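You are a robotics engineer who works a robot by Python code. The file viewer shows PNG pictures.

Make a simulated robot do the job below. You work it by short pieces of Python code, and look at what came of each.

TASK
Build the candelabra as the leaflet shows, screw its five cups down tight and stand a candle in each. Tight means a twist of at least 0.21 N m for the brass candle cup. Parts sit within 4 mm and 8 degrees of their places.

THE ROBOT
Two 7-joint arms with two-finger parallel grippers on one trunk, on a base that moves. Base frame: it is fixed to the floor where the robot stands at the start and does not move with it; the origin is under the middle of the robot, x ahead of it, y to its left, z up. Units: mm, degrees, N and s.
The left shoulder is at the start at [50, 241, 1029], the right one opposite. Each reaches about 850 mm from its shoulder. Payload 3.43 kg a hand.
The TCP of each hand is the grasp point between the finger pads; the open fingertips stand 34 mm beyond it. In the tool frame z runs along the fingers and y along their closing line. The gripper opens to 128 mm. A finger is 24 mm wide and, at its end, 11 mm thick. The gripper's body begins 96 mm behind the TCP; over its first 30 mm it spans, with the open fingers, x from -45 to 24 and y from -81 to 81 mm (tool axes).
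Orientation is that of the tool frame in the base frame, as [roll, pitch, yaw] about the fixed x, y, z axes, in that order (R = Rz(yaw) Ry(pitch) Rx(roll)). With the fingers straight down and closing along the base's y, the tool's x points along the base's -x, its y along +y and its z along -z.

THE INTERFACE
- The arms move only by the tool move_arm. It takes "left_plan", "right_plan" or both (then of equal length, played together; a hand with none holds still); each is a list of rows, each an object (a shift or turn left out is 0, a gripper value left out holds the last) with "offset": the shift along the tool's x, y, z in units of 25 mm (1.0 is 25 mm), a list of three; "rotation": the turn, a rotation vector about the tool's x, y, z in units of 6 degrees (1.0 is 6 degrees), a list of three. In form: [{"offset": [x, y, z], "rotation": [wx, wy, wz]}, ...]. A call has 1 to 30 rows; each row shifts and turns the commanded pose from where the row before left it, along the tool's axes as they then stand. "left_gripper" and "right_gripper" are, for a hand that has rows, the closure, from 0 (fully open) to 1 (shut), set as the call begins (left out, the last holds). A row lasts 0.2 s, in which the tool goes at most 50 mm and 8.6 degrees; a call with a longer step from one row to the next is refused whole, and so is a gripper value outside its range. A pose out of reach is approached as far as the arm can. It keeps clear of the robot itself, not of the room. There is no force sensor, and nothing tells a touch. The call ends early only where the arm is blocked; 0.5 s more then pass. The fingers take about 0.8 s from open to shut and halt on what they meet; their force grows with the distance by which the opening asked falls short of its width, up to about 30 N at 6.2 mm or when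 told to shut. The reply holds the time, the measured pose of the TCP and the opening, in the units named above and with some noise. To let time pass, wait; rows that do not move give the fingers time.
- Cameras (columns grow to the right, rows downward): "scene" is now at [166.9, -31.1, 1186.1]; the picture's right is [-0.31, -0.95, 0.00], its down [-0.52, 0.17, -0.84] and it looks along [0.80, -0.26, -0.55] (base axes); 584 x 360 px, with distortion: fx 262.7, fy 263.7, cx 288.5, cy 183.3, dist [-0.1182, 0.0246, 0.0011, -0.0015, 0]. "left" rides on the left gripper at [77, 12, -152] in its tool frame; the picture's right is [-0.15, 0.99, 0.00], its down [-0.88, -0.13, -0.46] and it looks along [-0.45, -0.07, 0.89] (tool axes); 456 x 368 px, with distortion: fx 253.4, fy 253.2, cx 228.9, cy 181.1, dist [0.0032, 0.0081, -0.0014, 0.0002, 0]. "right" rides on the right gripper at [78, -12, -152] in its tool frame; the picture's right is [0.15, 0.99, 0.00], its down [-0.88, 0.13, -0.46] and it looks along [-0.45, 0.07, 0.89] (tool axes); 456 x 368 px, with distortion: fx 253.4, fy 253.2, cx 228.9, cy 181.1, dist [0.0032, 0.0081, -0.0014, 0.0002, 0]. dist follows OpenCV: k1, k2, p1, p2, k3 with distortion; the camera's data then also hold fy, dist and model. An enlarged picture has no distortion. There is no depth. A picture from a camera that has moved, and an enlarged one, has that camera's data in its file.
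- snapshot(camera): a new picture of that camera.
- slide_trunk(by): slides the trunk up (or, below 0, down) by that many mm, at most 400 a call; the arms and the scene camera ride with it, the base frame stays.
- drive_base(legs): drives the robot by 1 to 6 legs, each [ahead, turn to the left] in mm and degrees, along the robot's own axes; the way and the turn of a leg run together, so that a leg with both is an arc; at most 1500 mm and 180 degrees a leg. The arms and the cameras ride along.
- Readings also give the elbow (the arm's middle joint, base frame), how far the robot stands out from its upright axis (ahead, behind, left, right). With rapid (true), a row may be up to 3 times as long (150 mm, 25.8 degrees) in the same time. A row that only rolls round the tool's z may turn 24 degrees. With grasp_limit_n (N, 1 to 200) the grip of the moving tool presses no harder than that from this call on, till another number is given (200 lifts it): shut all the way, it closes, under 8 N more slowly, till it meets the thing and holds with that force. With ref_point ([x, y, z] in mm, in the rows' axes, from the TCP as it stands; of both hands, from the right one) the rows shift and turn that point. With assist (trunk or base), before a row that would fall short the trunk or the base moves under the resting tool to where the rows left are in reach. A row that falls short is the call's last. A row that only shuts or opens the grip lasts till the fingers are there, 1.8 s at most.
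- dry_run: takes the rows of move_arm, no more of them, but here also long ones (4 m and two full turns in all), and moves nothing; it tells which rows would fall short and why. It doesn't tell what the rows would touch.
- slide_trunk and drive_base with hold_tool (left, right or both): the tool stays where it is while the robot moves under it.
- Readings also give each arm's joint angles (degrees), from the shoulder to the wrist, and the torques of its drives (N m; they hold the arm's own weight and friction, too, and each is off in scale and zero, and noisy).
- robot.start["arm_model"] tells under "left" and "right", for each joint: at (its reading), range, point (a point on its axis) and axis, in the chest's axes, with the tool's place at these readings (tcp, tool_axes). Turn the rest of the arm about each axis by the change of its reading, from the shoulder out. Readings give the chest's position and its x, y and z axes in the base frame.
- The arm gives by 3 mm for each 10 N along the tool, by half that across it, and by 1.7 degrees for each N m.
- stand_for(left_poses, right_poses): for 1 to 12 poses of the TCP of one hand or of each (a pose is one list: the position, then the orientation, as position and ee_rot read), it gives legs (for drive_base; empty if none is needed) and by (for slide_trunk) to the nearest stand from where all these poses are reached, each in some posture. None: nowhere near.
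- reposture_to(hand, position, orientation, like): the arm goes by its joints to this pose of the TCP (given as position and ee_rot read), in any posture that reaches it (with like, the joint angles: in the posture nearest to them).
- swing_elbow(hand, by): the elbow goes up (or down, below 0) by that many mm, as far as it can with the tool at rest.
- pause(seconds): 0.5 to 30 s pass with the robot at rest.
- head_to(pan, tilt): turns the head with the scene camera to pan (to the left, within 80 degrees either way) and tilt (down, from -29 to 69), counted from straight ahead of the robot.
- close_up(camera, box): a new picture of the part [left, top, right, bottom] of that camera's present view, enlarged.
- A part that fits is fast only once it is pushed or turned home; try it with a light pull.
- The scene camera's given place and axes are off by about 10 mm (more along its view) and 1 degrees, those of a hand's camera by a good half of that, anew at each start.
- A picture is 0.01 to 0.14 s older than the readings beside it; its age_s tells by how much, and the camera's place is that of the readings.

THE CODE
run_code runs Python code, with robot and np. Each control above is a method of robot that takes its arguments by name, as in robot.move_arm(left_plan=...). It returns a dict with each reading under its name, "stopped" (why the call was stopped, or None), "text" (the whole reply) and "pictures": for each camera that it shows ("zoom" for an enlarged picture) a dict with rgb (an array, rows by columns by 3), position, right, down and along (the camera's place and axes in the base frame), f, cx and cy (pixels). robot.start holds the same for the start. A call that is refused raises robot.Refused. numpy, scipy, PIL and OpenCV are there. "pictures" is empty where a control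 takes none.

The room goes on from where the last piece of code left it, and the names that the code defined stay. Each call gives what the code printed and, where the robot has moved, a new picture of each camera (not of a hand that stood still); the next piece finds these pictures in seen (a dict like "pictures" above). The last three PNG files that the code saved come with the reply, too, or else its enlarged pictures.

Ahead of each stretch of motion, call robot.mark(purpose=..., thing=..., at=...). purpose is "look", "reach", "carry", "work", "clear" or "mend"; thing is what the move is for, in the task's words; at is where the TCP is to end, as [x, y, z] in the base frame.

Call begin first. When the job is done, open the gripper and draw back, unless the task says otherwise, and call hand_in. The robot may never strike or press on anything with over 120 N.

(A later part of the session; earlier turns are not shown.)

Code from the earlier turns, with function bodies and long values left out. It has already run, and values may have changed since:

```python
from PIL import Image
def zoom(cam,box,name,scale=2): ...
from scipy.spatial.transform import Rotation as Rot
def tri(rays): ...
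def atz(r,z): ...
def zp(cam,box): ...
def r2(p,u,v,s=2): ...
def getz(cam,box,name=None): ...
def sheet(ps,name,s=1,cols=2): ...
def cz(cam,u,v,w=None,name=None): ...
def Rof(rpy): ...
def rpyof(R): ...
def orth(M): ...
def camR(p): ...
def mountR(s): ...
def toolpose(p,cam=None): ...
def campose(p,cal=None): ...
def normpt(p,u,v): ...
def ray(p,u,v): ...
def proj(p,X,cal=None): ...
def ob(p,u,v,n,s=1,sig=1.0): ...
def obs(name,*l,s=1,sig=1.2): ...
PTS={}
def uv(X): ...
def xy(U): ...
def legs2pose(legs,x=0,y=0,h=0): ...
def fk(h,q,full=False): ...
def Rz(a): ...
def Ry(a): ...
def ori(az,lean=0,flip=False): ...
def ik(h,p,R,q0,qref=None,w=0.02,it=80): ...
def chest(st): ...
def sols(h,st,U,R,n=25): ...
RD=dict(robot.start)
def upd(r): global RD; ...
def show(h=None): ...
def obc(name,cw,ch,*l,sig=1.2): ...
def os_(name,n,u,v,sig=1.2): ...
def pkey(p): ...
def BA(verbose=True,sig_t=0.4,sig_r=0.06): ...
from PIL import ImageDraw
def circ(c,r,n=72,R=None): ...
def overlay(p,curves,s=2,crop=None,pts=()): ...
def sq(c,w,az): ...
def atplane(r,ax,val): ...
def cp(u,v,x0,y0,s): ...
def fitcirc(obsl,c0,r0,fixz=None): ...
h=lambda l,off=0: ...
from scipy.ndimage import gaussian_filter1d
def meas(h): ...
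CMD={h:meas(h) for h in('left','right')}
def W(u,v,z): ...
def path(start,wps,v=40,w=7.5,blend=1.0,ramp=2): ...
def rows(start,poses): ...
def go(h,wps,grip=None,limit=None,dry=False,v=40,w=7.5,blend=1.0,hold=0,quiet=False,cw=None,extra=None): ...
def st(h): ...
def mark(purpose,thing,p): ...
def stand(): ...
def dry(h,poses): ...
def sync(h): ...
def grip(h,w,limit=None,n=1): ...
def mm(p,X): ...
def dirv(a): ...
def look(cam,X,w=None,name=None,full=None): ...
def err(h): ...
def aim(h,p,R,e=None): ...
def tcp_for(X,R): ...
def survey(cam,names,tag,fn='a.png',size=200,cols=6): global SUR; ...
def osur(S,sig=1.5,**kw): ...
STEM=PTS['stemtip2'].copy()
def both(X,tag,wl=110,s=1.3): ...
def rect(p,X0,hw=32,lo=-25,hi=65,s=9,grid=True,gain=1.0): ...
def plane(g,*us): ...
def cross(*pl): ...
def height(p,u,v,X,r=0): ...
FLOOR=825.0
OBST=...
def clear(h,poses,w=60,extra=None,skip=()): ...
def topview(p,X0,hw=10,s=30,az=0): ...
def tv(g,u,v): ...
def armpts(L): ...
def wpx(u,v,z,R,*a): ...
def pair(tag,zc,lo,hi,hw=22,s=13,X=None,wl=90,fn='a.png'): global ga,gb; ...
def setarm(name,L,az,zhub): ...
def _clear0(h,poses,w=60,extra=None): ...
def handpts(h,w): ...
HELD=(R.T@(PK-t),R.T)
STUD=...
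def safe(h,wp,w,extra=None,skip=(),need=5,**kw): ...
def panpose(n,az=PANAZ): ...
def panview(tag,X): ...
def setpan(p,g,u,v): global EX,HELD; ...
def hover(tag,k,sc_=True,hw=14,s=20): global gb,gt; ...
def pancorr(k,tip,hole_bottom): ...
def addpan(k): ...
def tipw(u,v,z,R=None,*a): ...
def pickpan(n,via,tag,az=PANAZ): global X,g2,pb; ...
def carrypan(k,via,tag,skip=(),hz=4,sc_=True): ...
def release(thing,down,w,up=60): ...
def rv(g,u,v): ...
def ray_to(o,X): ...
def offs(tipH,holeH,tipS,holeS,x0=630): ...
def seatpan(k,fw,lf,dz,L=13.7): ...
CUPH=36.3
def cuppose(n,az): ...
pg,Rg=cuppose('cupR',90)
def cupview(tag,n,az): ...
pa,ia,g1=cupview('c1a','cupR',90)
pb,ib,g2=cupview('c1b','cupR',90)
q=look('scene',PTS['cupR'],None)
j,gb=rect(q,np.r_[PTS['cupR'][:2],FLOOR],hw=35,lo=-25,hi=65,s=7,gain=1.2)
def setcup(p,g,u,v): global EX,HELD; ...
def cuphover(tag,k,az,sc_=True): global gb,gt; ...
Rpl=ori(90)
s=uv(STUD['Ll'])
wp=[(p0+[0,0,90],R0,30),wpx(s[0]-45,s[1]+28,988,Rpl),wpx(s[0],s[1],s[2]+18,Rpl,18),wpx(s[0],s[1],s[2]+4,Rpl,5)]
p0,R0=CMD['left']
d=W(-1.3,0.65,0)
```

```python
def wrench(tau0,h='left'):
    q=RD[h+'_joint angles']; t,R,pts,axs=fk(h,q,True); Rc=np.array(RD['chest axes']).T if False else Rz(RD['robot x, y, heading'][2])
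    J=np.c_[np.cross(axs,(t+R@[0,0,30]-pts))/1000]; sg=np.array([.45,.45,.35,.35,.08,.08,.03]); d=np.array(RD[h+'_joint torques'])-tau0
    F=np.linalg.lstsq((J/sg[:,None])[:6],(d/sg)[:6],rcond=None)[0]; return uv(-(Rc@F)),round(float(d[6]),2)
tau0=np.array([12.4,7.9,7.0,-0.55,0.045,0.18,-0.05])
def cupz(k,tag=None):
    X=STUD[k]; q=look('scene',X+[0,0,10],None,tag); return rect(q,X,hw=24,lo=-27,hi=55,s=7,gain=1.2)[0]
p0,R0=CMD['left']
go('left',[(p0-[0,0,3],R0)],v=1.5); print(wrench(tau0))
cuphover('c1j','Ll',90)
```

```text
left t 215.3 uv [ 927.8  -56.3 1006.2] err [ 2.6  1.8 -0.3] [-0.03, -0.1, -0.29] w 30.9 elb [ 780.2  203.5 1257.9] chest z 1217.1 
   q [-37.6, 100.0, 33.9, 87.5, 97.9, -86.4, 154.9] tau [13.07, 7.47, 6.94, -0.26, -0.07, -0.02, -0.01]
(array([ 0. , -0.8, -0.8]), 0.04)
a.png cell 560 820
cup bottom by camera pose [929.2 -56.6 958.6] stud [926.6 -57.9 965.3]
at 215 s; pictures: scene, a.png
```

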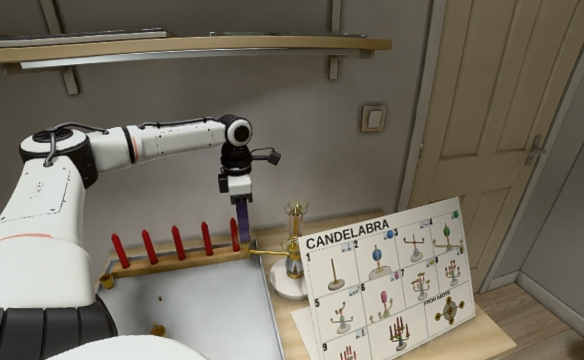

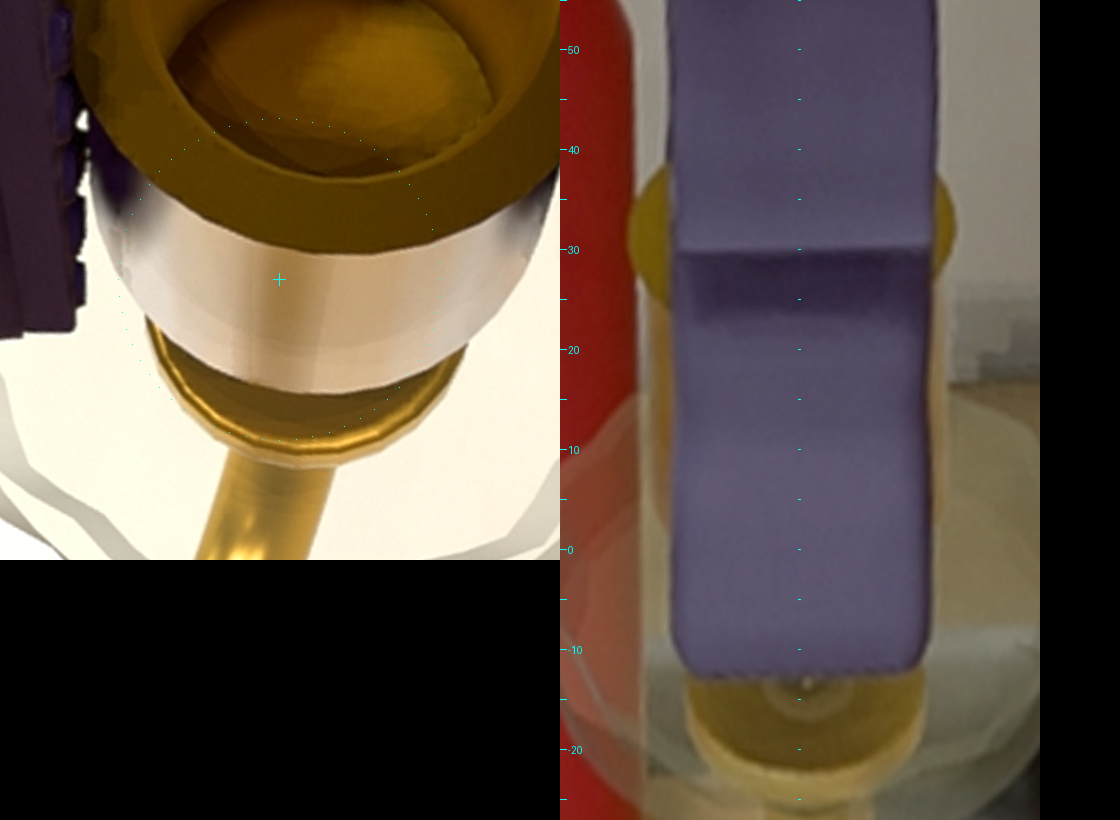

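```python
p0,R0=CMD['left']
go('left',[(p0+W(0,-1.0,-3),R0)],v=1.5); print(wrench(tau0))
cuphover('c1k','Ll',90)
```

```text
left t 216.4 uv [ 927.1  -57.7 1003.5] err [ 1.9  1.4 -0. ] [-0.03, -0.1, -0.29] w 30.4 elb [ 783.3  204.6 1256.9] chest z 1217.2 
   q [-37.8, 100.0, 33.8, 87.6, 97.9, -86.0, 155.0] tau [11.53, 7.4, 6.41, -0.19, 0.22, 0.23, -0.04]
(array([0.5, 0.4, 2.3]), 0.01)
a.png cell 560 820
cup bottom by camera pose [928.3 -57.3 957.6] stud [926.6 -57.9 965.3]
at 216 s; pictures: scene, a.png
```

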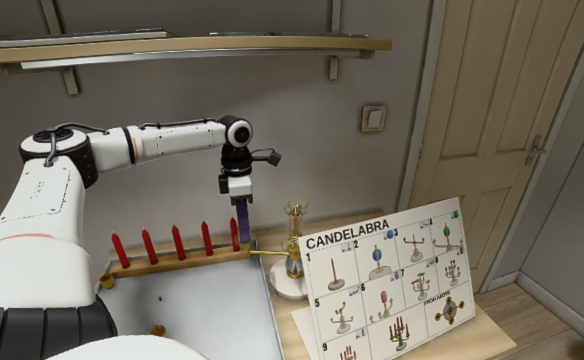

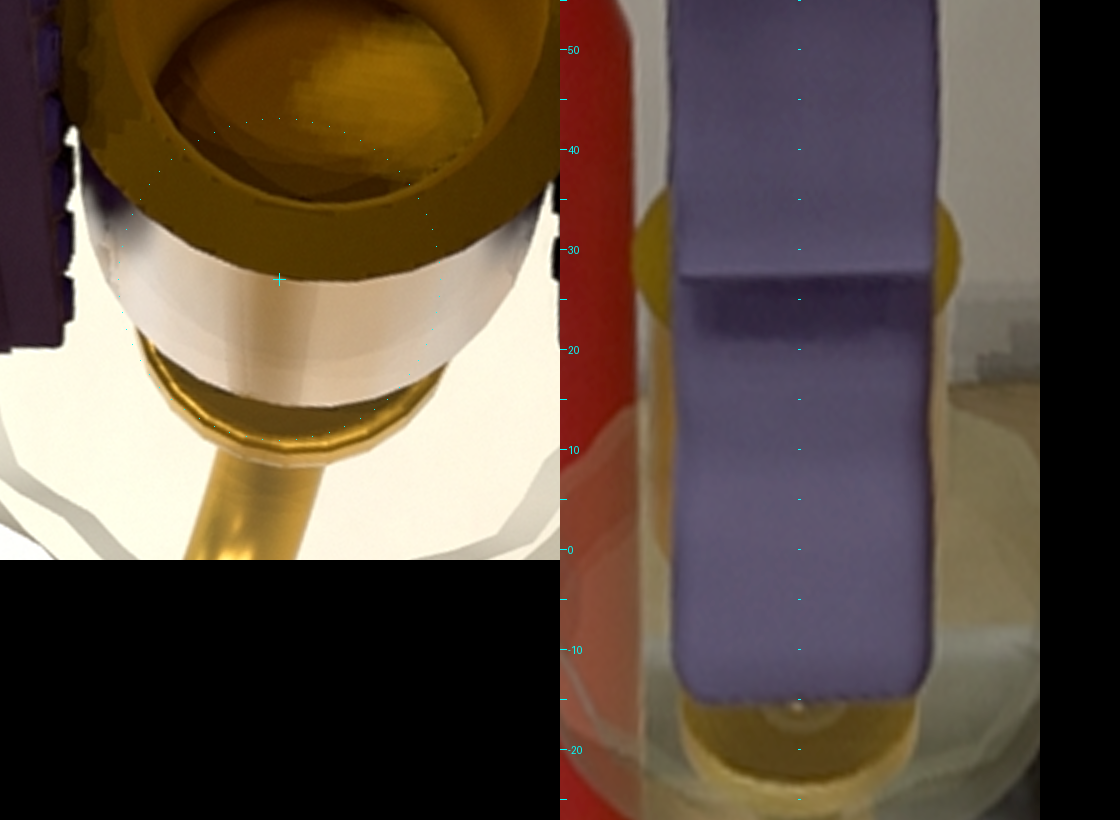

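```python
def roll(deg,down=0,shift=(0,0,0),step=22,grip=None,limit=None,quiet=False,ramp=True):
    "turn about the tool's z (clockwise from above if positive), sinking by down"
    p0,R0=CMD['left']; n=int(np.ceil(abs(deg)/step))
    w=np.ones(n)
    if ramp and n>=3:
        n+=1; w=np.ones(n); w[0]=w[-1]=0.5
    w=np.cumsum(w)/w.sum()
    poses=[(p0+(np.array(shift)-[0,0,down])*s,R0@Rz(deg*s)) for s in w]; rw=rows(CMD['left'],poses)
    for r in rw: r['rotation'][0]=r['rotation'][1]=0.0
    kw={'left_plan':rw}
    if grip is not None: kw['left_gripper']=float(np.clip(1-grip/128,0,1))
    if limit: kw['grasp_limit_n']=limit
    r=upd(robot.move_arm(**kw))
    if r['stopped']: CMD['left']=meas('left'); print(r['text'])
    else: CMD['left']=poses[-1]
    if not quiet: st('left')
    return r
mark('work','candle cup',CMD['left'][0]-[0,0,3.5])
roll(160,0.5); print(wrench(tau0))
a=cupz('Ll'); b=look('left',STUD['Ll']+[0,0,10],110); sheet([a,b],'a.png')
```

```text
left t 218.6 uv [ 926.3  -58.1 1003.3] err [1.1 1.  0.3] [0.0, -0.0, -0.09] w 30.4 elb [ 779.3  204.2 1260.3] chest z 1220.6 
   q [-40.5, 99.5, 36.5, 87.6, 97.4, -86.0, -4.8] tau [12.45, 7.72, 7.02, -0.02, 0.39, 0.19, -0.05]
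(array([1.2, 0.6, 0.2]), 0.0)
a.png cell 456 574
at 219 s; pictures: scene, left, a.png
```

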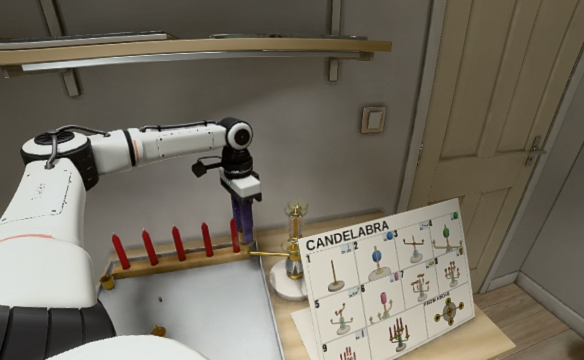

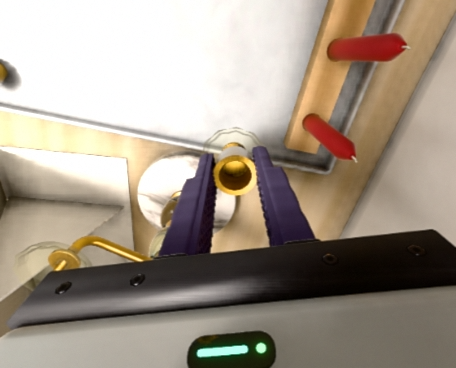

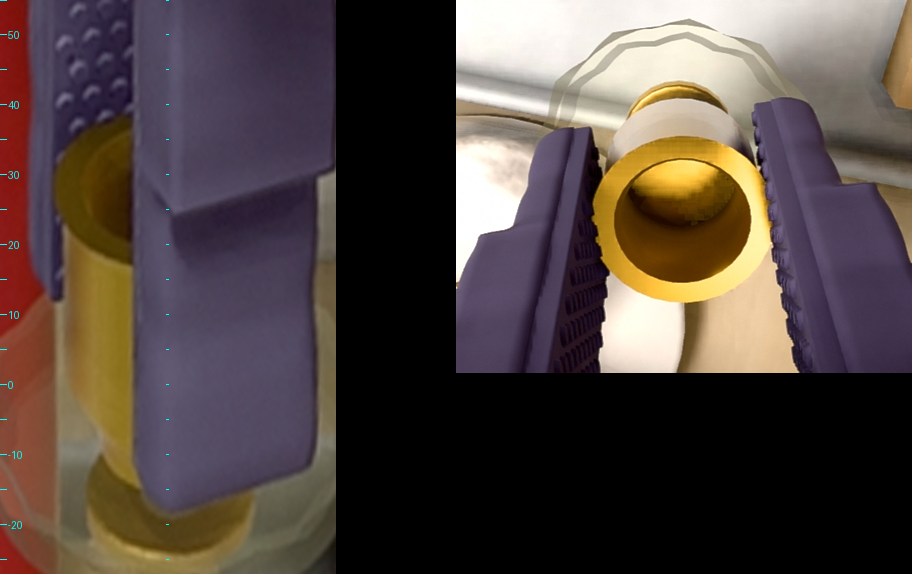

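```python
roll(160,0.5); print(wrench(tau0))
def cupview2(k,tag=None,s=10):
    global gb
    X=STUD[k]; q=look('scene',X+[0,0,10],None,tag); j,gb=rect(q,X,hw=34,lo=-34,hi=46,s=s,gain=1.2); return j
a=cupview2('Ll'); b=look('left',STUD['Ll']+[0,0,10],110); sheet([a,b],'a.png')
```

```text
left t 220.7 uv [ 925.8  -57.3 1001.8] err [ 0.6  1.8 -0.7] [0.22, -0.01, -0.19] w 30.5 elb [ 782.   205.9 1252.3] chest z 1216.6 
   q [-40.7, 99.5, 37.2, 87.5, 97.3, -86.7, -164.9] tau [12.49, 6.98, 6.7, 0.21, 0.41, 0.41, -0.08]
(array([0.9, 1.4, 1.9]), -0.03)
a.png cell 680 800
at 221 s; pictures: scene, left, a.png
```

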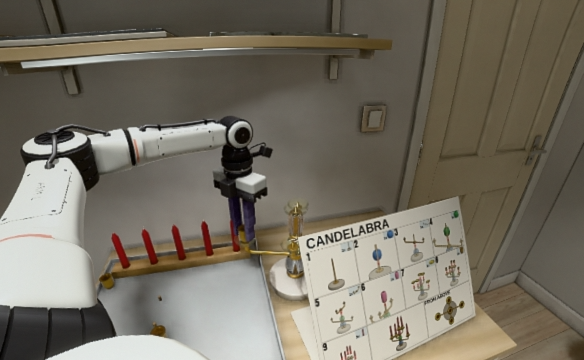

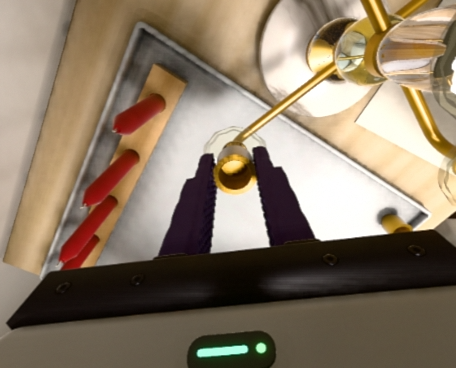

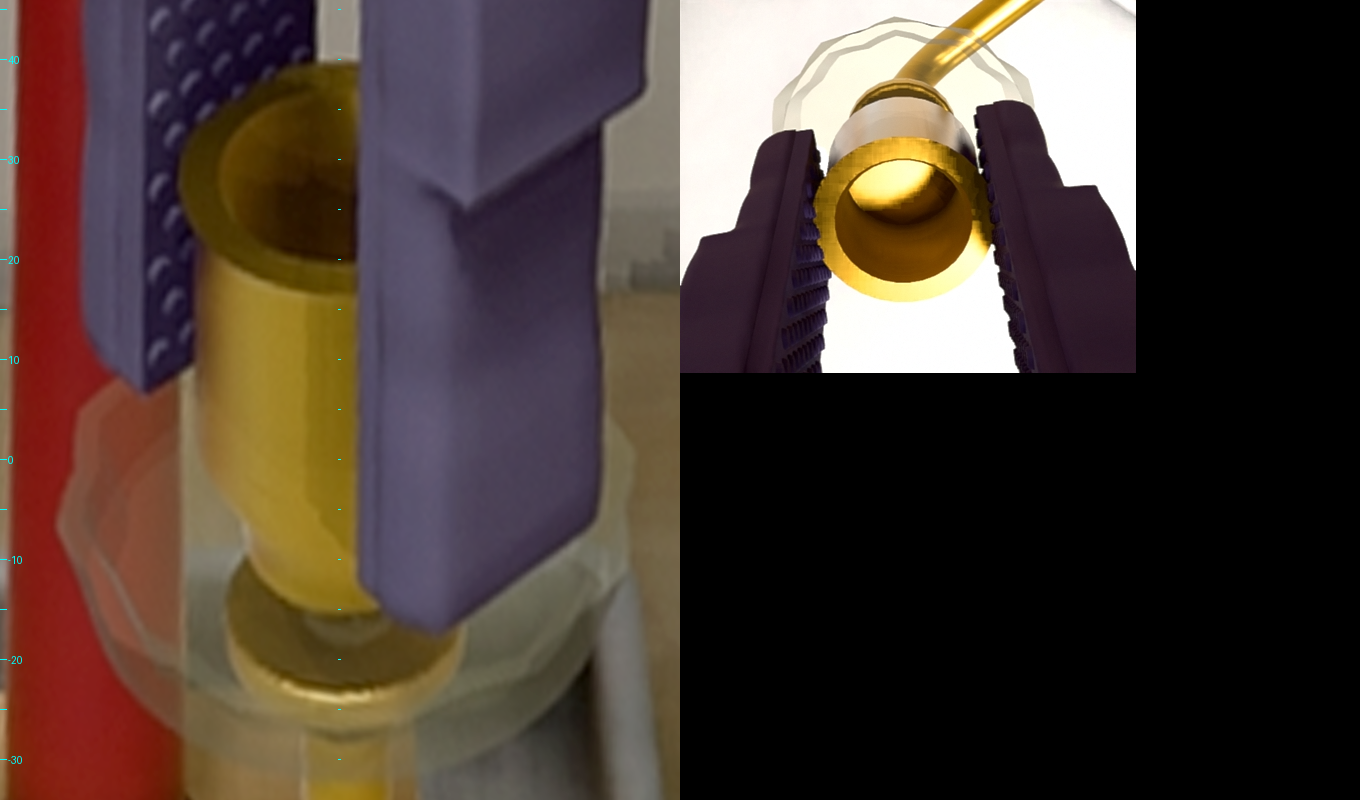

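```python
from scipy.ndimage import map_coordinates, gaussian_filter
def findrim(X,az=None,tag=None,R1=16.45,R2=12.3,span=3.5,draw=True):
    "centre of a cup's rim (level, at X's height) from the left camera"
    p=look('left',X,90,tag); t,R=toolpose(p); az=np.degrees(np.arctan2(*uv(-R[:,0])[1::-1])) if az is None else az
    s=8; im,g=topview(p,X,hw=24,s=s,az=az); F=gaussian_filter(im.astype(float),(1,1,0))
    gx=np.gradient(F,axis=1); gy=np.gradient(F,axis=0); a=np.linspace(0,2*np.pi,90,endpoint=False); ca,sa_=np.cos(a),np.sin(a); c=24*s-.5
    def score(x,y,k=1):
        tot=0
        for r in(R1*k,R2*k):
            P=[c+(y+r*sa_)*s,c+(x+r*ca)*s]
            G=np.stack([map_coordinates(gx[...,i],P,order=1)*ca+map_coordinates(gy[...,i],P,order=1)*sa_ for i in range(3)])
            tot+=np.minimum(np.linalg.norm(G,axis=0),10).mean()
        return tot
    grid=np.arange(-span,span+.01,.35); best=max((score(x,y),x,y) for x in grid for y in grid)
    from scipy.optimize import minimize
    o=minimize(lambda z:-score(z[0],z[1],1+z[2]/16),[best[1],best[2],0],method='Nelder-Mead',options=dict(xatol=.02,initial_simplex=np.array([best[1],best[2],0])+np.r_[[[0,0,0]],np.eye(3)*.2]))
    x,y,k=o.x; Xc=tv(g,c+x*s,c+y*s)
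    I=Image.fromarray(im); D=ImageDraw.Draw(I)
    for r in(R1,R2): D.point([(c+(x+r*(1+k/16)*u)*s,c+(y+r*(1+k/16)*v)*s) for u,v in zip(ca,sa_)],fill='#00ffff')
    return dict(X=Xc,tool=R.T@(Xc-t),k=1+k/16,score=-o.fun,im=np.array(I),p=p,t=t,R=R)
def rim_expected(): 
    t,R=toolpose(dict(robot.snapshot(camera='left')['pictures']['left'],cam='left')); return t+R@(HELD[0]-[0,0,CUPH])
r0=findrim(rim_expected()); print(r0['tool'],r0['k'],r0['score'])
grip('left',41)
r1=findrim(rim_expected()); print(r1['tool'],r1['k'],r1['score'])
roll(-325)
r2_=findrim(rim_expected()); print(r2_['tool'],r2_['k'],r2_['score'])
sheet([r0['im'],r1['im'],r2_['im']],'a.png',1,3)
```

```text
[-0.2 -0.  11.2] 1.0074307378915905 18.657796517012766
left t 221.4 uv [ 925.   -58.2 1002.1] err [-0.2  0.9 -0.4] [0.22, -0.01, -0.19] w 40.5 elb [ 783.6  205.  1254.2] chest z 1216.6 
   q [-40.9, 99.7, 37.1, 87.6, 97.4, -86.5, -164.8] tau [12.73, 6.85, 6.88, -0.25, 0.02, 0.08, -0.02]
[-1.1 -1.5 11.2] 1.0206290703438634 19.74591470635972
left t 225.0 uv [ 925.6  -57.9 1002.8] err [0.4 1.2 0.3] [-0.02, -0.1, 0.21] w 40.5 elb [ 784.3  208.5 1254.4] chest z 1220.4 
   q [-40.8, 99.2, 37.0, 87.9, 97.1, -86.1, 160.6] tau [11.65, 7.71, 6.68, -0.53, 0.19, 0.26, -0.06]
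[-1.1 -1.4 11.2] 1.0161077127076206 17.06646835510724
a.png cell 384 384
at 225 s; pictures: scene, left, a.png
```

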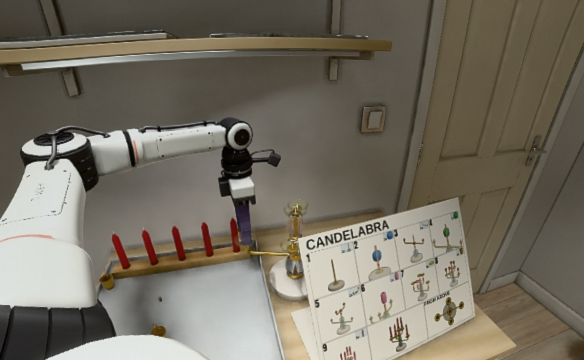

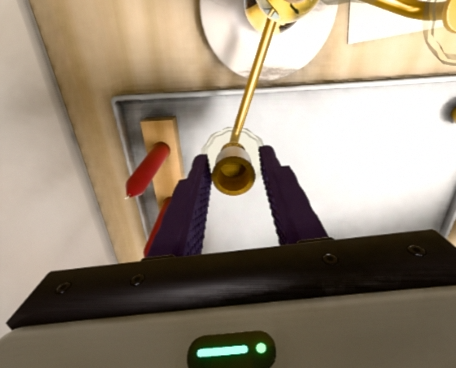

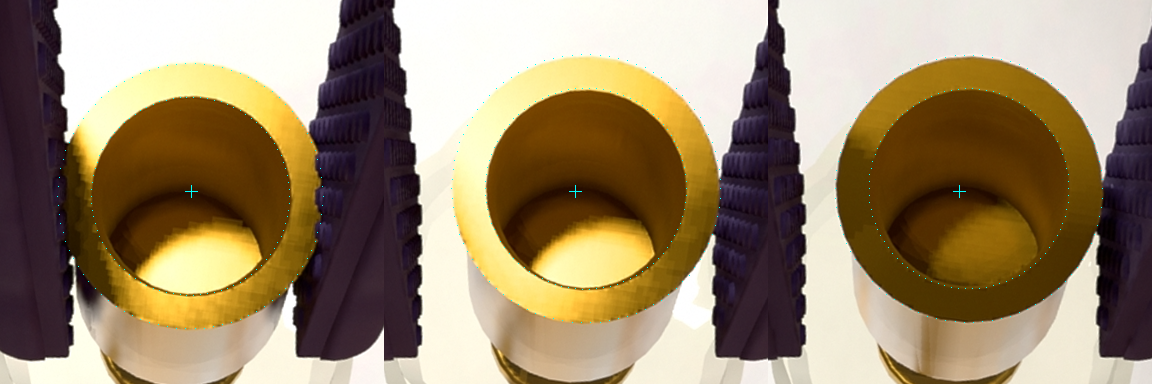

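```python
def regrip(shift_tool,limit):
    p0,R0=CMD['left']; p1=p0+R0@np.array(shift_tool,float)
    r=upd(robot.move_arm(left_plan=rows(CMD['left'],[(p1,R0)]),left_gripper=1.0,grasp_limit_n=limit)); CMD['left']=(p1,R0); st('left')
regrip([-0.3,-1.2,0],8)
```

```text
left t 226.0 uv [ 927.2  -58.2 1000.9] err [ 0.8  0.5 -1.6] [0.1, -0.02, 0.11] w 31.7 elb [ 783.8  208.4 1255.1] chest z 1220.4 
   q [-41.0, 99.4, 37.0, 87.5, 97.3, -85.9, 160.3] tau [12.14, 7.16, 6.8, -0.14, 0.05, 0.15, -0.06]
at 226 s; pictures: scene, left
```

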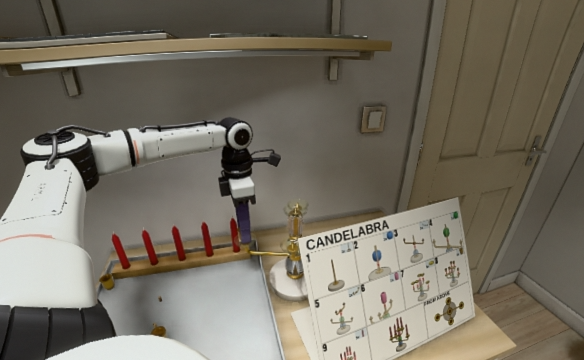

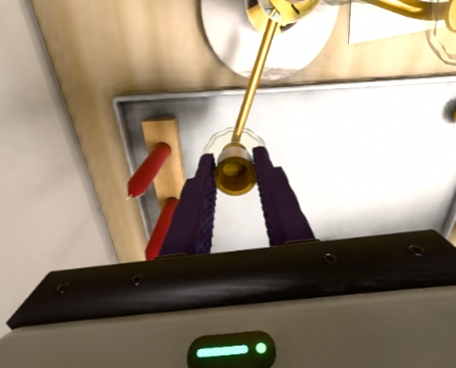

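```python
roll(325,1.1); print(wrench(tau0))
a=cupview2('Ll'); sheet([a],'a.png',1,1)
```

```text
left t 229.7 uv [ 926.9  -57.5 1000.6] err [ 0.5  1.1 -0.8] [0.0, -0.0, -0.09] w 29.9 elb [ 783.6  205.7 1251.7] chest z 1218.1 
   q [-42.2, 99.4, 38.3, 87.1, 97.2, -86.2, -165.1] tau [12.55, 7.58, 6.68, 0.37, 0.52, 0.41, -0.07]
(array([1.3, 1.5, 1.5]), -0.02)
a.png cell 680 800
at 230 s; pictures: scene, left, a.png
```

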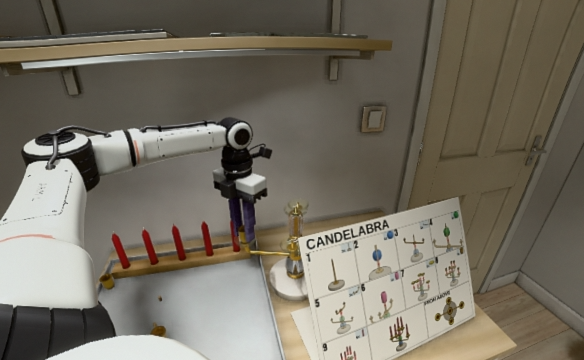

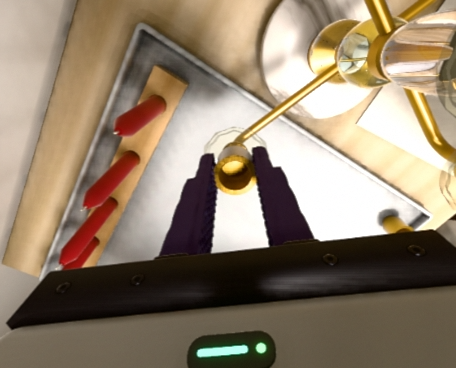

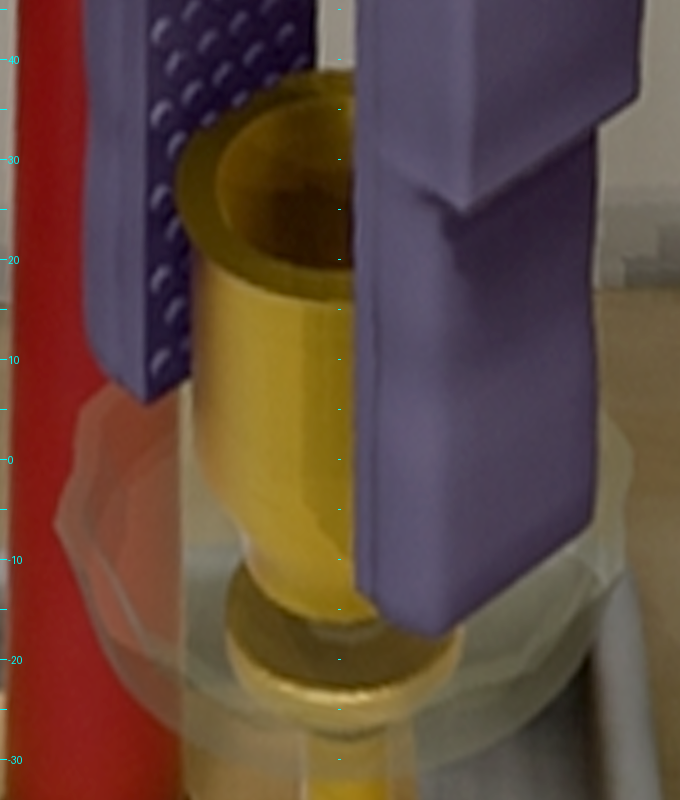

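```python
RIMZ=11.0
def q7(): return RD['left_joint angles'][6]
def rimfix():
    "rim centre in tool axes, with its height taken from its apparent size"
    t,R=toolpose(dict(robot.snapshot(camera='left')['pictures']['left'],cam='left')); r=findrim(t+R@[0,0,RIMZ])
    o=campose(r['p'])[0]; Xc=o+(r['X']-o)*1.007/r['k']; r['tool2']=r['R'].T@(Xc-r['t']); return r
def stroke(limit=8,down=0.9,deg=None,w=41,top=166):
    grip_q('left',w)
    roll(-(top-q7()),step=23.5,quiet=True)
    r=rimfix(); sh=np.r_[r['tool2'][:2],0]; print('rim',r['tool'],r['tool2'],'k %.3f'%r['k'])
    if np.linalg.norm(sh)>0.9:
        p0,R0=CMD['left']; p1=p0+R0@(sh*0.8)
        upd(robot.move_arm(left_plan=rows(CMD['left'],[(p1,R0)])+[{}]*3,left_gripper=1.0,grasp_limit_n=limit)); CMD['left']=(p1,R0)
    else: upd(robot.move_arm(left_plan=[{}],left_gripper=1.0,grasp_limit_n=limit))
    w0=RD['left_width']
    roll(deg or q7()+166,down,step=23.5,quiet=True); print('t',RD['t'],'w',w0,RD['left_width'],'q7',q7(),'F',wrench(tau0),'z',RD['left_position'][2])
def grip_q(h,w): upd(robot.move_arm(**{h+'_plan':[{}],h+'_gripper':float(1-w/128)}))
def gapview(k):
    X=STUD[k]; q=look('scene',X,None); return rect(q,X,hw=13,lo=-30,hi=-5,s=18,gain=1.3)[0]
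G=[gapview('Ll')]
for i in range(2): stroke(); G.append(gapview('Ll'))
sheet(G,'a.png',1,3)
```

```text
rim [-1.6 -0.7 11. ] [-0.6 -0.6  9. ] k 1.019
t 239.3 w 29.6 29.6 q7 -165.8 F (array([0.9, 0.5, 1.3]), -0.03) z 999.1
rim [-2.7  0.9 11. ] [-1.8  1.   9.2] k 1.018
t 248.3 w 29.7 29.7 q7 -166.2 F (array([ 0.2, -0.8,  3. ]), -0.01) z 998.6
a.png cell 468 450
at 248 s; pictures: scene, a.png
```

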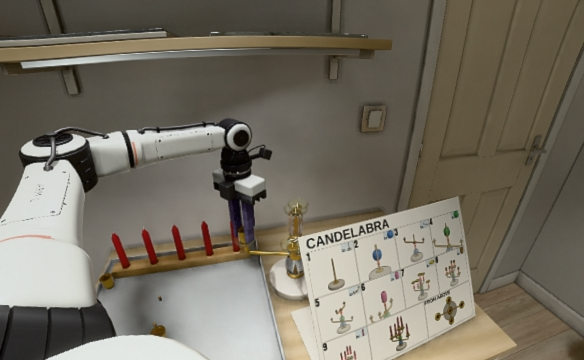

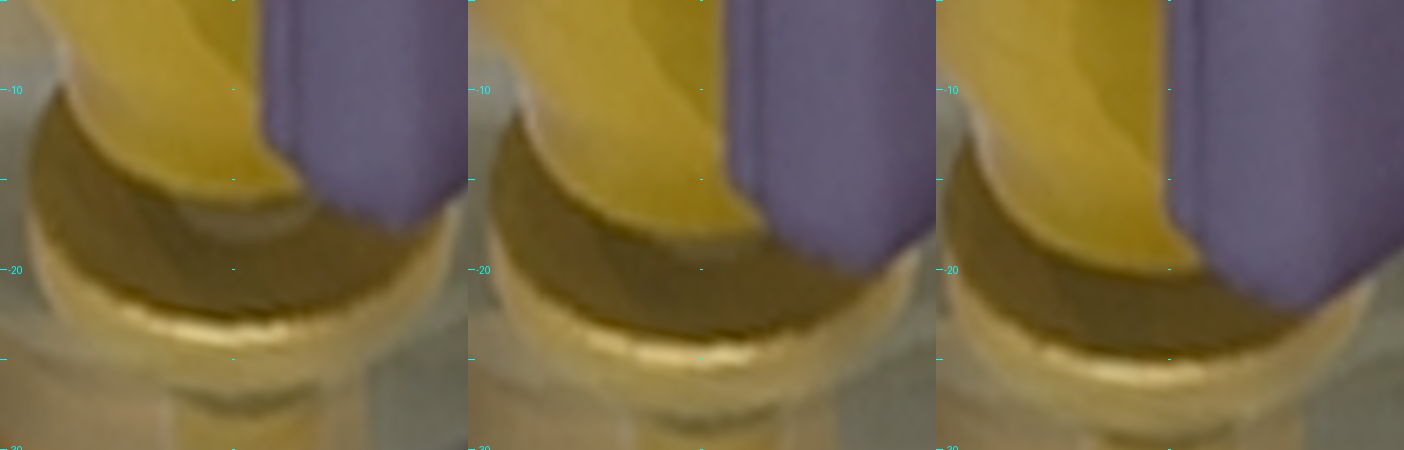

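```python
stroke(down=0.3); print(RD['left_joint torques'])
G=G[-1:]+[gapview('Ll')]; sheet(G,'a.png',1,2); sheet([cupview2('Ll',s=7),look('left',STUD['Ll']+[0,0,10],110)],'b.png')
```

```text
rim [-1.1 -0.4 11. ] [-0.4 -0.3  9.5] k 1.016
t 257.5 w 29.8 29.8 q7 -166.3 F (array([-0.4, -0.6,  0.9]), 0.11) z 998.3
[11.79, 7.71, 6.69, -0.57, -0.12, 0.08, 0.06]
a.png cell 468 450
b.png cell 476 560
at 257 s; pictures: scene, a.png, b.png
```

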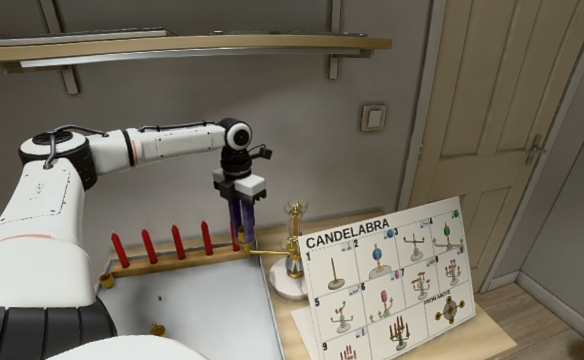

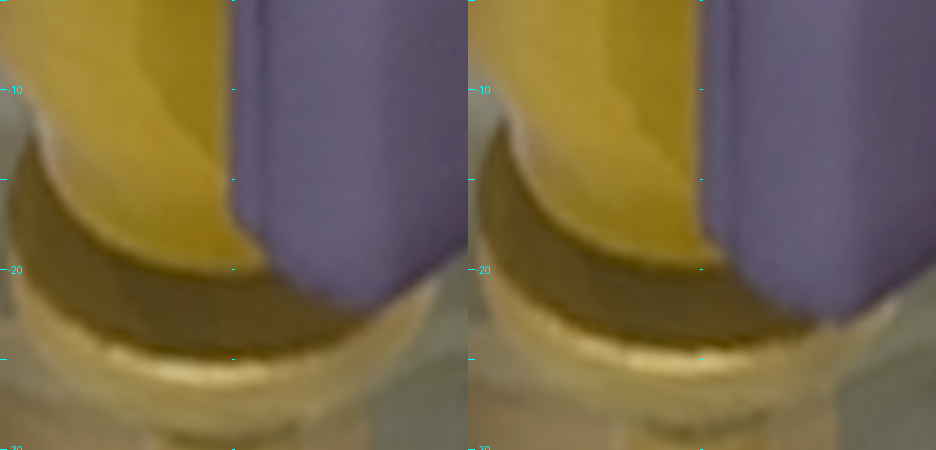

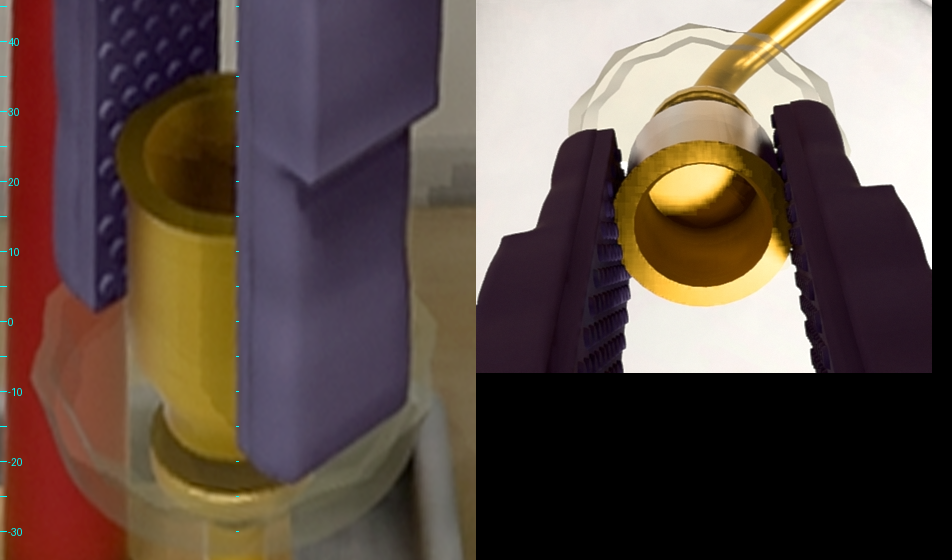

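```python
grip_q('left',41)
roll(-110,step=23.5,quiet=True); t0=RD['left_joint torques'][6]
r=rimfix(); print('rim',r['tool'],r['tool2'],'k %.3f'%r['k'],'free tau7',t0)
upd(robot.move_arm(left_plan=[{}],left_gripper=1.0,grasp_limit_n=25)); st('left')
G=[gapview('Ll')]
for i in range(8):
    roll(5,quiet=True); T=RD['left_joint torques'][6]; print(i,'q7',q7(),'tau7',T,'w',RD['left_width'],wrench(tau0),np.round(np.degrees(Rot.from_matrix(meas('left')[1]@CMD['left'][1].T).as_rotvec()),2).tolist())
    if abs(T+0.04)>0.3: break
```

```text
rim [-1.5  0.1 11. ] [-0.2  0.3  8.2] k 1.024 free tau7 -0.01
left t 260.5 uv [925.  -57.8 998.5] err [-0.3 -0.3 -0.8] [0.07, 0.07, -0.09] w 30.1 elb [ 782.8  208.3 1252.2] chest z 1220.4 
   q [-42.9, 98.6, 39.0, 87.9, 96.5, -85.9, -56.2] tau [11.4, 7.51, 6.56, -0.47, 0.2, 0.19, -0.03]
0 q7 -60.9 tau7 -0.21 w 30.1 (array([1.6, 0.2, 3.1]), -0.16) [-0.2, 0.09, 0.31]
1 q7 -65.6 tau7 -0.2 w 30.1 (array([ 2.1, -0.8,  1.1]), -0.15) [-0.2, -0.25, 0.31]
2 q7 -70.4 tau7 -0.21 w 30.1 (array([ 1.8, -0.6,  1.1]), -0.16) [-0.13, -0.18, 0.61]
3 q7 -75.8 tau7 -0.18 w 30.1 (array([ 2.1, -1.1,  0.8]), -0.13) [-0.33, -0.25, 0.31]
4 q7 -80.7 tau7 -0.22 w 30.1 (array([ 3.1, -0.3,  2.1]), -0.17) [-0.44, -0.25, 0.31]
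5 q7 -85.6 tau7 -0.22 w 30.0 (array([ 2.1, -1.8,  2.8]), -0.17) [-0.58, -0.14, 0.51]
6 q7 -90.8 tau7 -0.24 w 30.0 (array([ 2.9, -0.8,  0.9]), -0.19) [-0.3, -0.04, 0.51]
7 q7 -95.7 tau7 -0.24 w 30.2 (array([ 3.9, -0.2,  3.7]), -0.19) [-0.3, -0.02, 0.51]
at 265 s; pictures: scene, left, 696_zoom.png, 699_zoom.png
```

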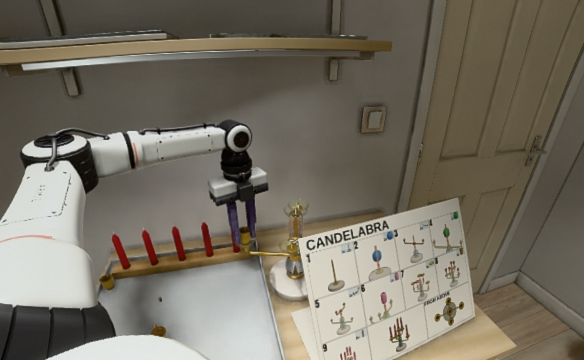

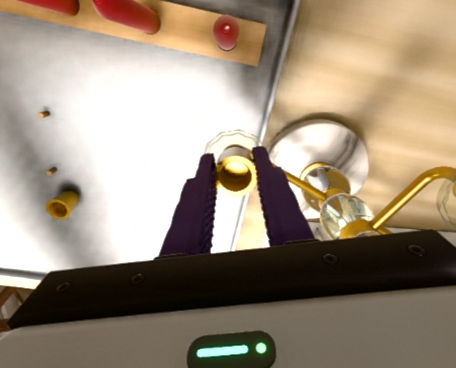

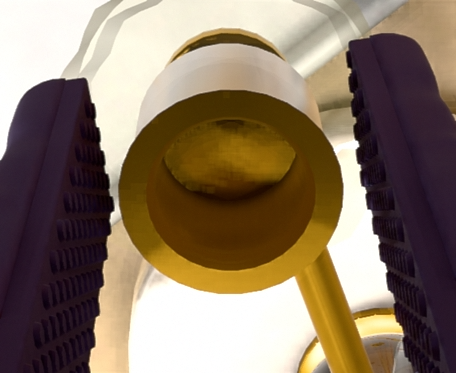

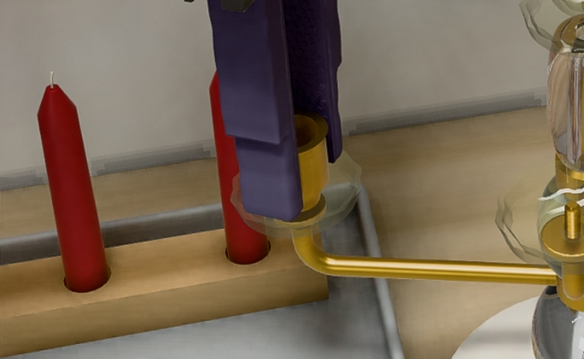

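```python
def facets(r,plot=None):
    p=r['p']; R=r['R']; a=np.radians(np.arange(0,360,0.75)); rr=np.arange(-1,1.01,.05); out={}
    F=gaussian_filter(p['rgb'].astype(float),(.6,.6,0))
    for nm,R0_ in(('out',16.45),('in',12.3)):
        rad=R0_*r['k']+rr; P=r['X']+rad[None,:,None]*(np.cos(a)[:,None,None]*R[:,0]+np.sin(a)[:,None,None]*R[:,1])
        m=proj(p,P.reshape(-1,3)); V=np.stack([map_coordinates(F[...,i],[m[:,1],m[:,0]],order=3) for i in range(3)],-1).reshape(len(a),len(rr),3)
        G=np.linalg.norm(np.gradient(V,axis=1),axis=2); G=np.maximum(G-0.5*G.max(1,keepdims=True),0)**2; e=(G*rr).sum(1)/(G.sum(1)+1e-9)
        e=e-gaussian_filter1d(e,12,mode='wrap'); e=np.clip(e,-.1,.1)
        S=np.fft.rfft(e)/len(e)*2; n=np.argsort(-abs(S[12:80]))[:3]+12
        out[nm]=[(int(k),round(float(abs(S[k])),3),round(float(np.degrees(-np.angle(S[k]))/k),2)) for k in n]
    return out
ra=rimfix(); print(facets(ra)); print(facets(r))
roll(4,quiet=True); print(RD['left_joint torques'][6]); rb=rimfix(); print(facets(rb))
```

```text
{'out': [(14, 0.029, 10.7), (13, 0.023, 10.52), (12, 0.023, -5.6)], 'in': [(13, 0.024, -9.95), (12, 0.021, -4.04), (14, 0.019, -11.94)]}
{'out': [(32, 0.031, 3.22), (20, 0.012, 4.37), (17, 0.011, -0.66)], 'in': [(12, 0.014, -8.14), (32, 0.014, 2.24), (24, 0.011, 5.98)]}
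-0.24
{'out': [(16, 0.03, -5.19), (20, 0.025, -8.47), (15, 0.023, 4.83)], 'in': [(32, 0.015, -1.65), (14, 0.015, -11.46), (20, 0.013, 5.78)]}
at 266 s; pictures: scene, left, 711_zoom.png, 715_zoom.png
```

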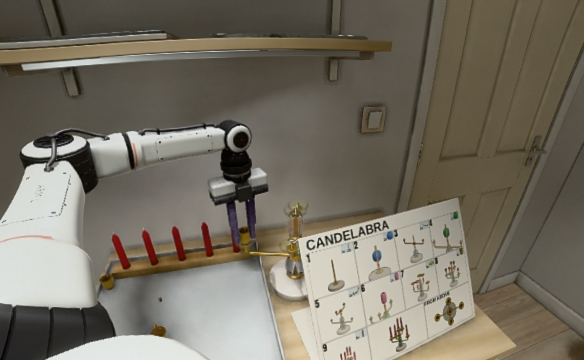

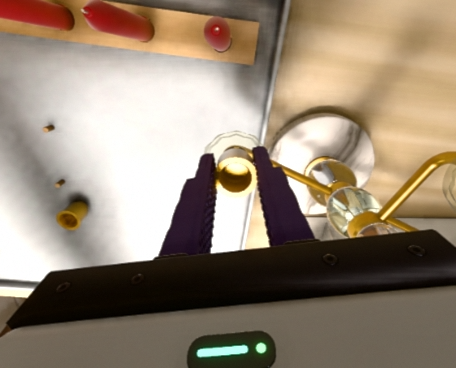

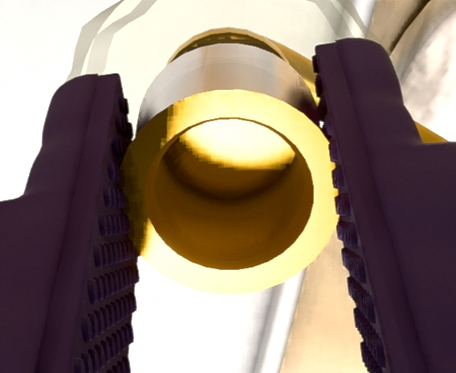

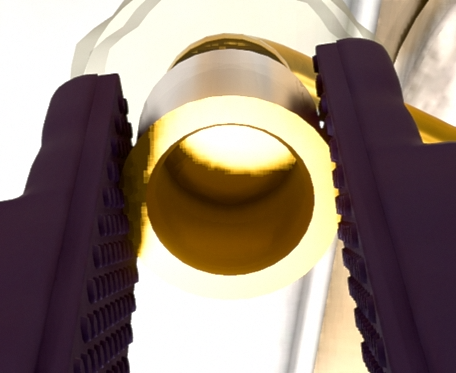

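```python
def phase(r):
    p=r['p']; R=r['R']; a=np.radians(np.arange(0,360,0.75)); rr=np.arange(-.8,.81,.04); out=[]
    F=gaussian_filter(p['rgb'].astype(float),(.6,.6,0))
    for nm,R0_ in(('out',16.45),('in',12.3)):
        rad=R0_*r['k']+rr; P=r['X']+rad[None,:,None]*(np.cos(a)[:,None,None]*R[:,0]+np.sin(a)[:,None,None]*R[:,1])
        m=proj(p,P.reshape(-1,3)); V=np.stack([map_coordinates(F[...,i],[m[:,1],m[:,0]],order=3) for i in range(3)],-1).reshape(len(a),len(rr),3)
        G=np.linalg.norm(np.gradient(V,axis=1),axis=2); gm=G.max(1); G=np.maximum(G-0.5*G.max(1,keepdims=True),0)**2; e=(G*rr).sum(1)/(G.sum(1)+1e-9)
        e=e-gaussian_filter1d(e,8,mode='wrap'); w=(gaussian_filter1d(e*e,10,mode='wrap')<0.045**2)&(gm>3)
        if nm=='out': w&=abs(np.sin(a))<0.8
        S=(w*e*np.exp(-32j*a)).sum()/max(w.sum(),1)*2
        out.append((nm,int(w.sum()),round(abs(S),3),round(float(np.degrees(-np.angle(S))/32),2)))
    return out
for x in (r,ra,rb): print(phase(x),x['tool2'])
```

```text
[('out', 233, np.float64(0.032), 2.8), ('in', 241, np.float64(0.023), 3.16)] [-0.2  0.3  8.2]
[('out', 116, np.float64(0.035), 1.64), ('in', 332, np.float64(0.02), 2.29)] [0.2 0.2 7.3]
[('out', 77, np.float64(0.031), -2.55), ('in', 389, np.float64(0.017), -1.82)] [-0.8  0.3  7.4]
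at 266 s; pictures: none, as the robot has not moved
```

```python
upd(robot.move_arm(left_plan=[{}],left_gripper=1.0,grasp_limit_n=200)); print('w',RD['left_width'],'tau7',RD['left_joint torques'][6])
r0=rimfix(); print(phase(r0),r0['tool2'])
for i in range(3):
    roll(4,quiet=True); T=RD['left_joint torques'][6]; r1=rimfix(); print(i,'q7',q7(),'tau7',T,'w',RD['left_width'],wrench(tau0),phase(r1),r1['tool2'])
for i in range(2):
    upd(robot.pause(seconds=0.5)); print(RD['left_joint torques'][6],wrench(tau0))
```

```text
w 30.2 tau7 -0.15
[('out', 108, np.float64(0.028), -2.36), ('in', 403, np.float64(0.02), -2.49)] [-1.2  0.1  8.2]
0 q7 -103.7 tau7 -0.21 w 30.2 (array([ 3.7, -0.2,  3.6]), -0.16) [('out', 118, np.float64(0.027), -5.56), ('in', 448, np.float64(0.02), -5.27)] [-2.2  0.1  8.5]
1 q7 -107.7 tau7 -0.19 w 30.2 (array([3.8, 0.7, 3.8]), -0.14) [('out', 97, np.float64(0.034), 1.44), ('in', 480, np.float64(0.023), 1.8)] [-3.   0.2  8. ]
2 q7 -112.2 tau7 -0.04 w 29.4 (array([3. , 0.9, 4.3]), 0.01) [('out', 49, np.float64(0.009), 2.13), ('in', 77, np.float64(0.012), 2.71)] [-1.2  1.5 11.4]
-0.09 (array([2.4, 0.8, 4.8]), -0.04)
-0.08 (array([2.3, 0.8, 4.6]), -0.03)
at 269 s; pictures: scene, left, 724_zoom.png, 728_zoom.png, 732_zoom.png
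```

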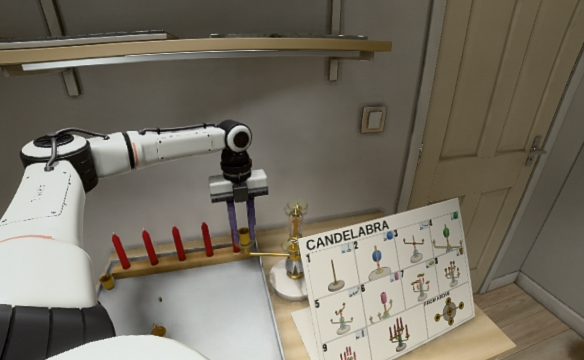

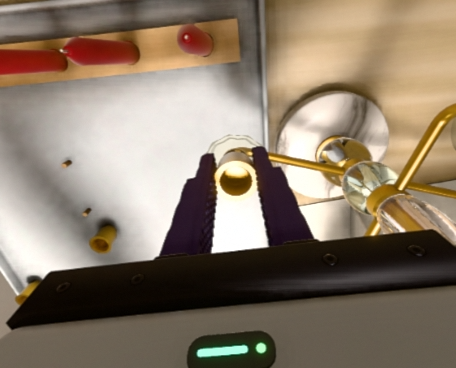

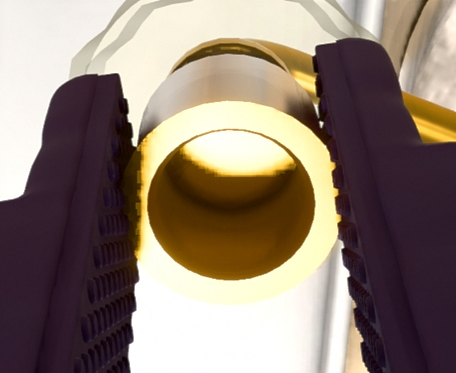

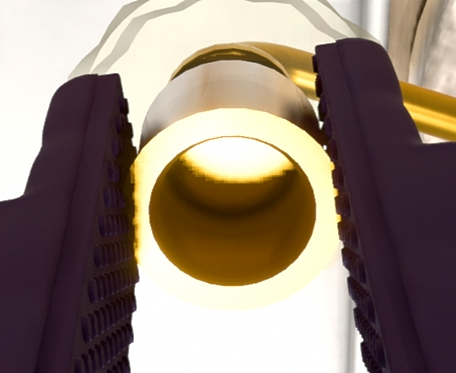

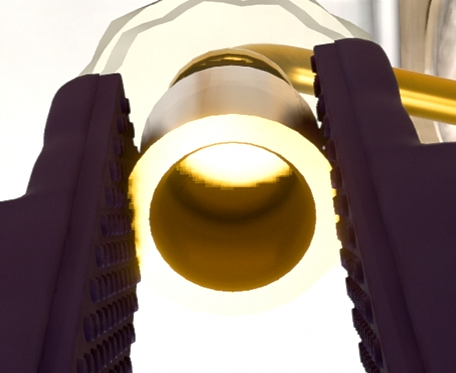

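```python
sheet([cupview2('Ll',s=9),look('scene',STEM+[0,0,-90],150)],'a.png',1.15)
sheet([look('left',STUD['Ll']+[0,0,10],130)],'b.png',1.8,1); st('left')
```

```text
a.png cell 703 827
b.png cell 820 671
left t 269.5 uv [927.2 -56.  997.5] err [ 1.9  1.4 -1.8] [-0.04, -0.2, 0.11] w 29.6 elb [ 784.8  208.2 1253.9] chest z 1220.5 
   q [-41.4, 98.7, 37.2, 88.0, 96.6, -85.5, -112.1] tau [10.32, 7.09, 5.79, 0.55, 0.69, 0.11, -0.08]
at 269 s; pictures: a.png, b.png
```

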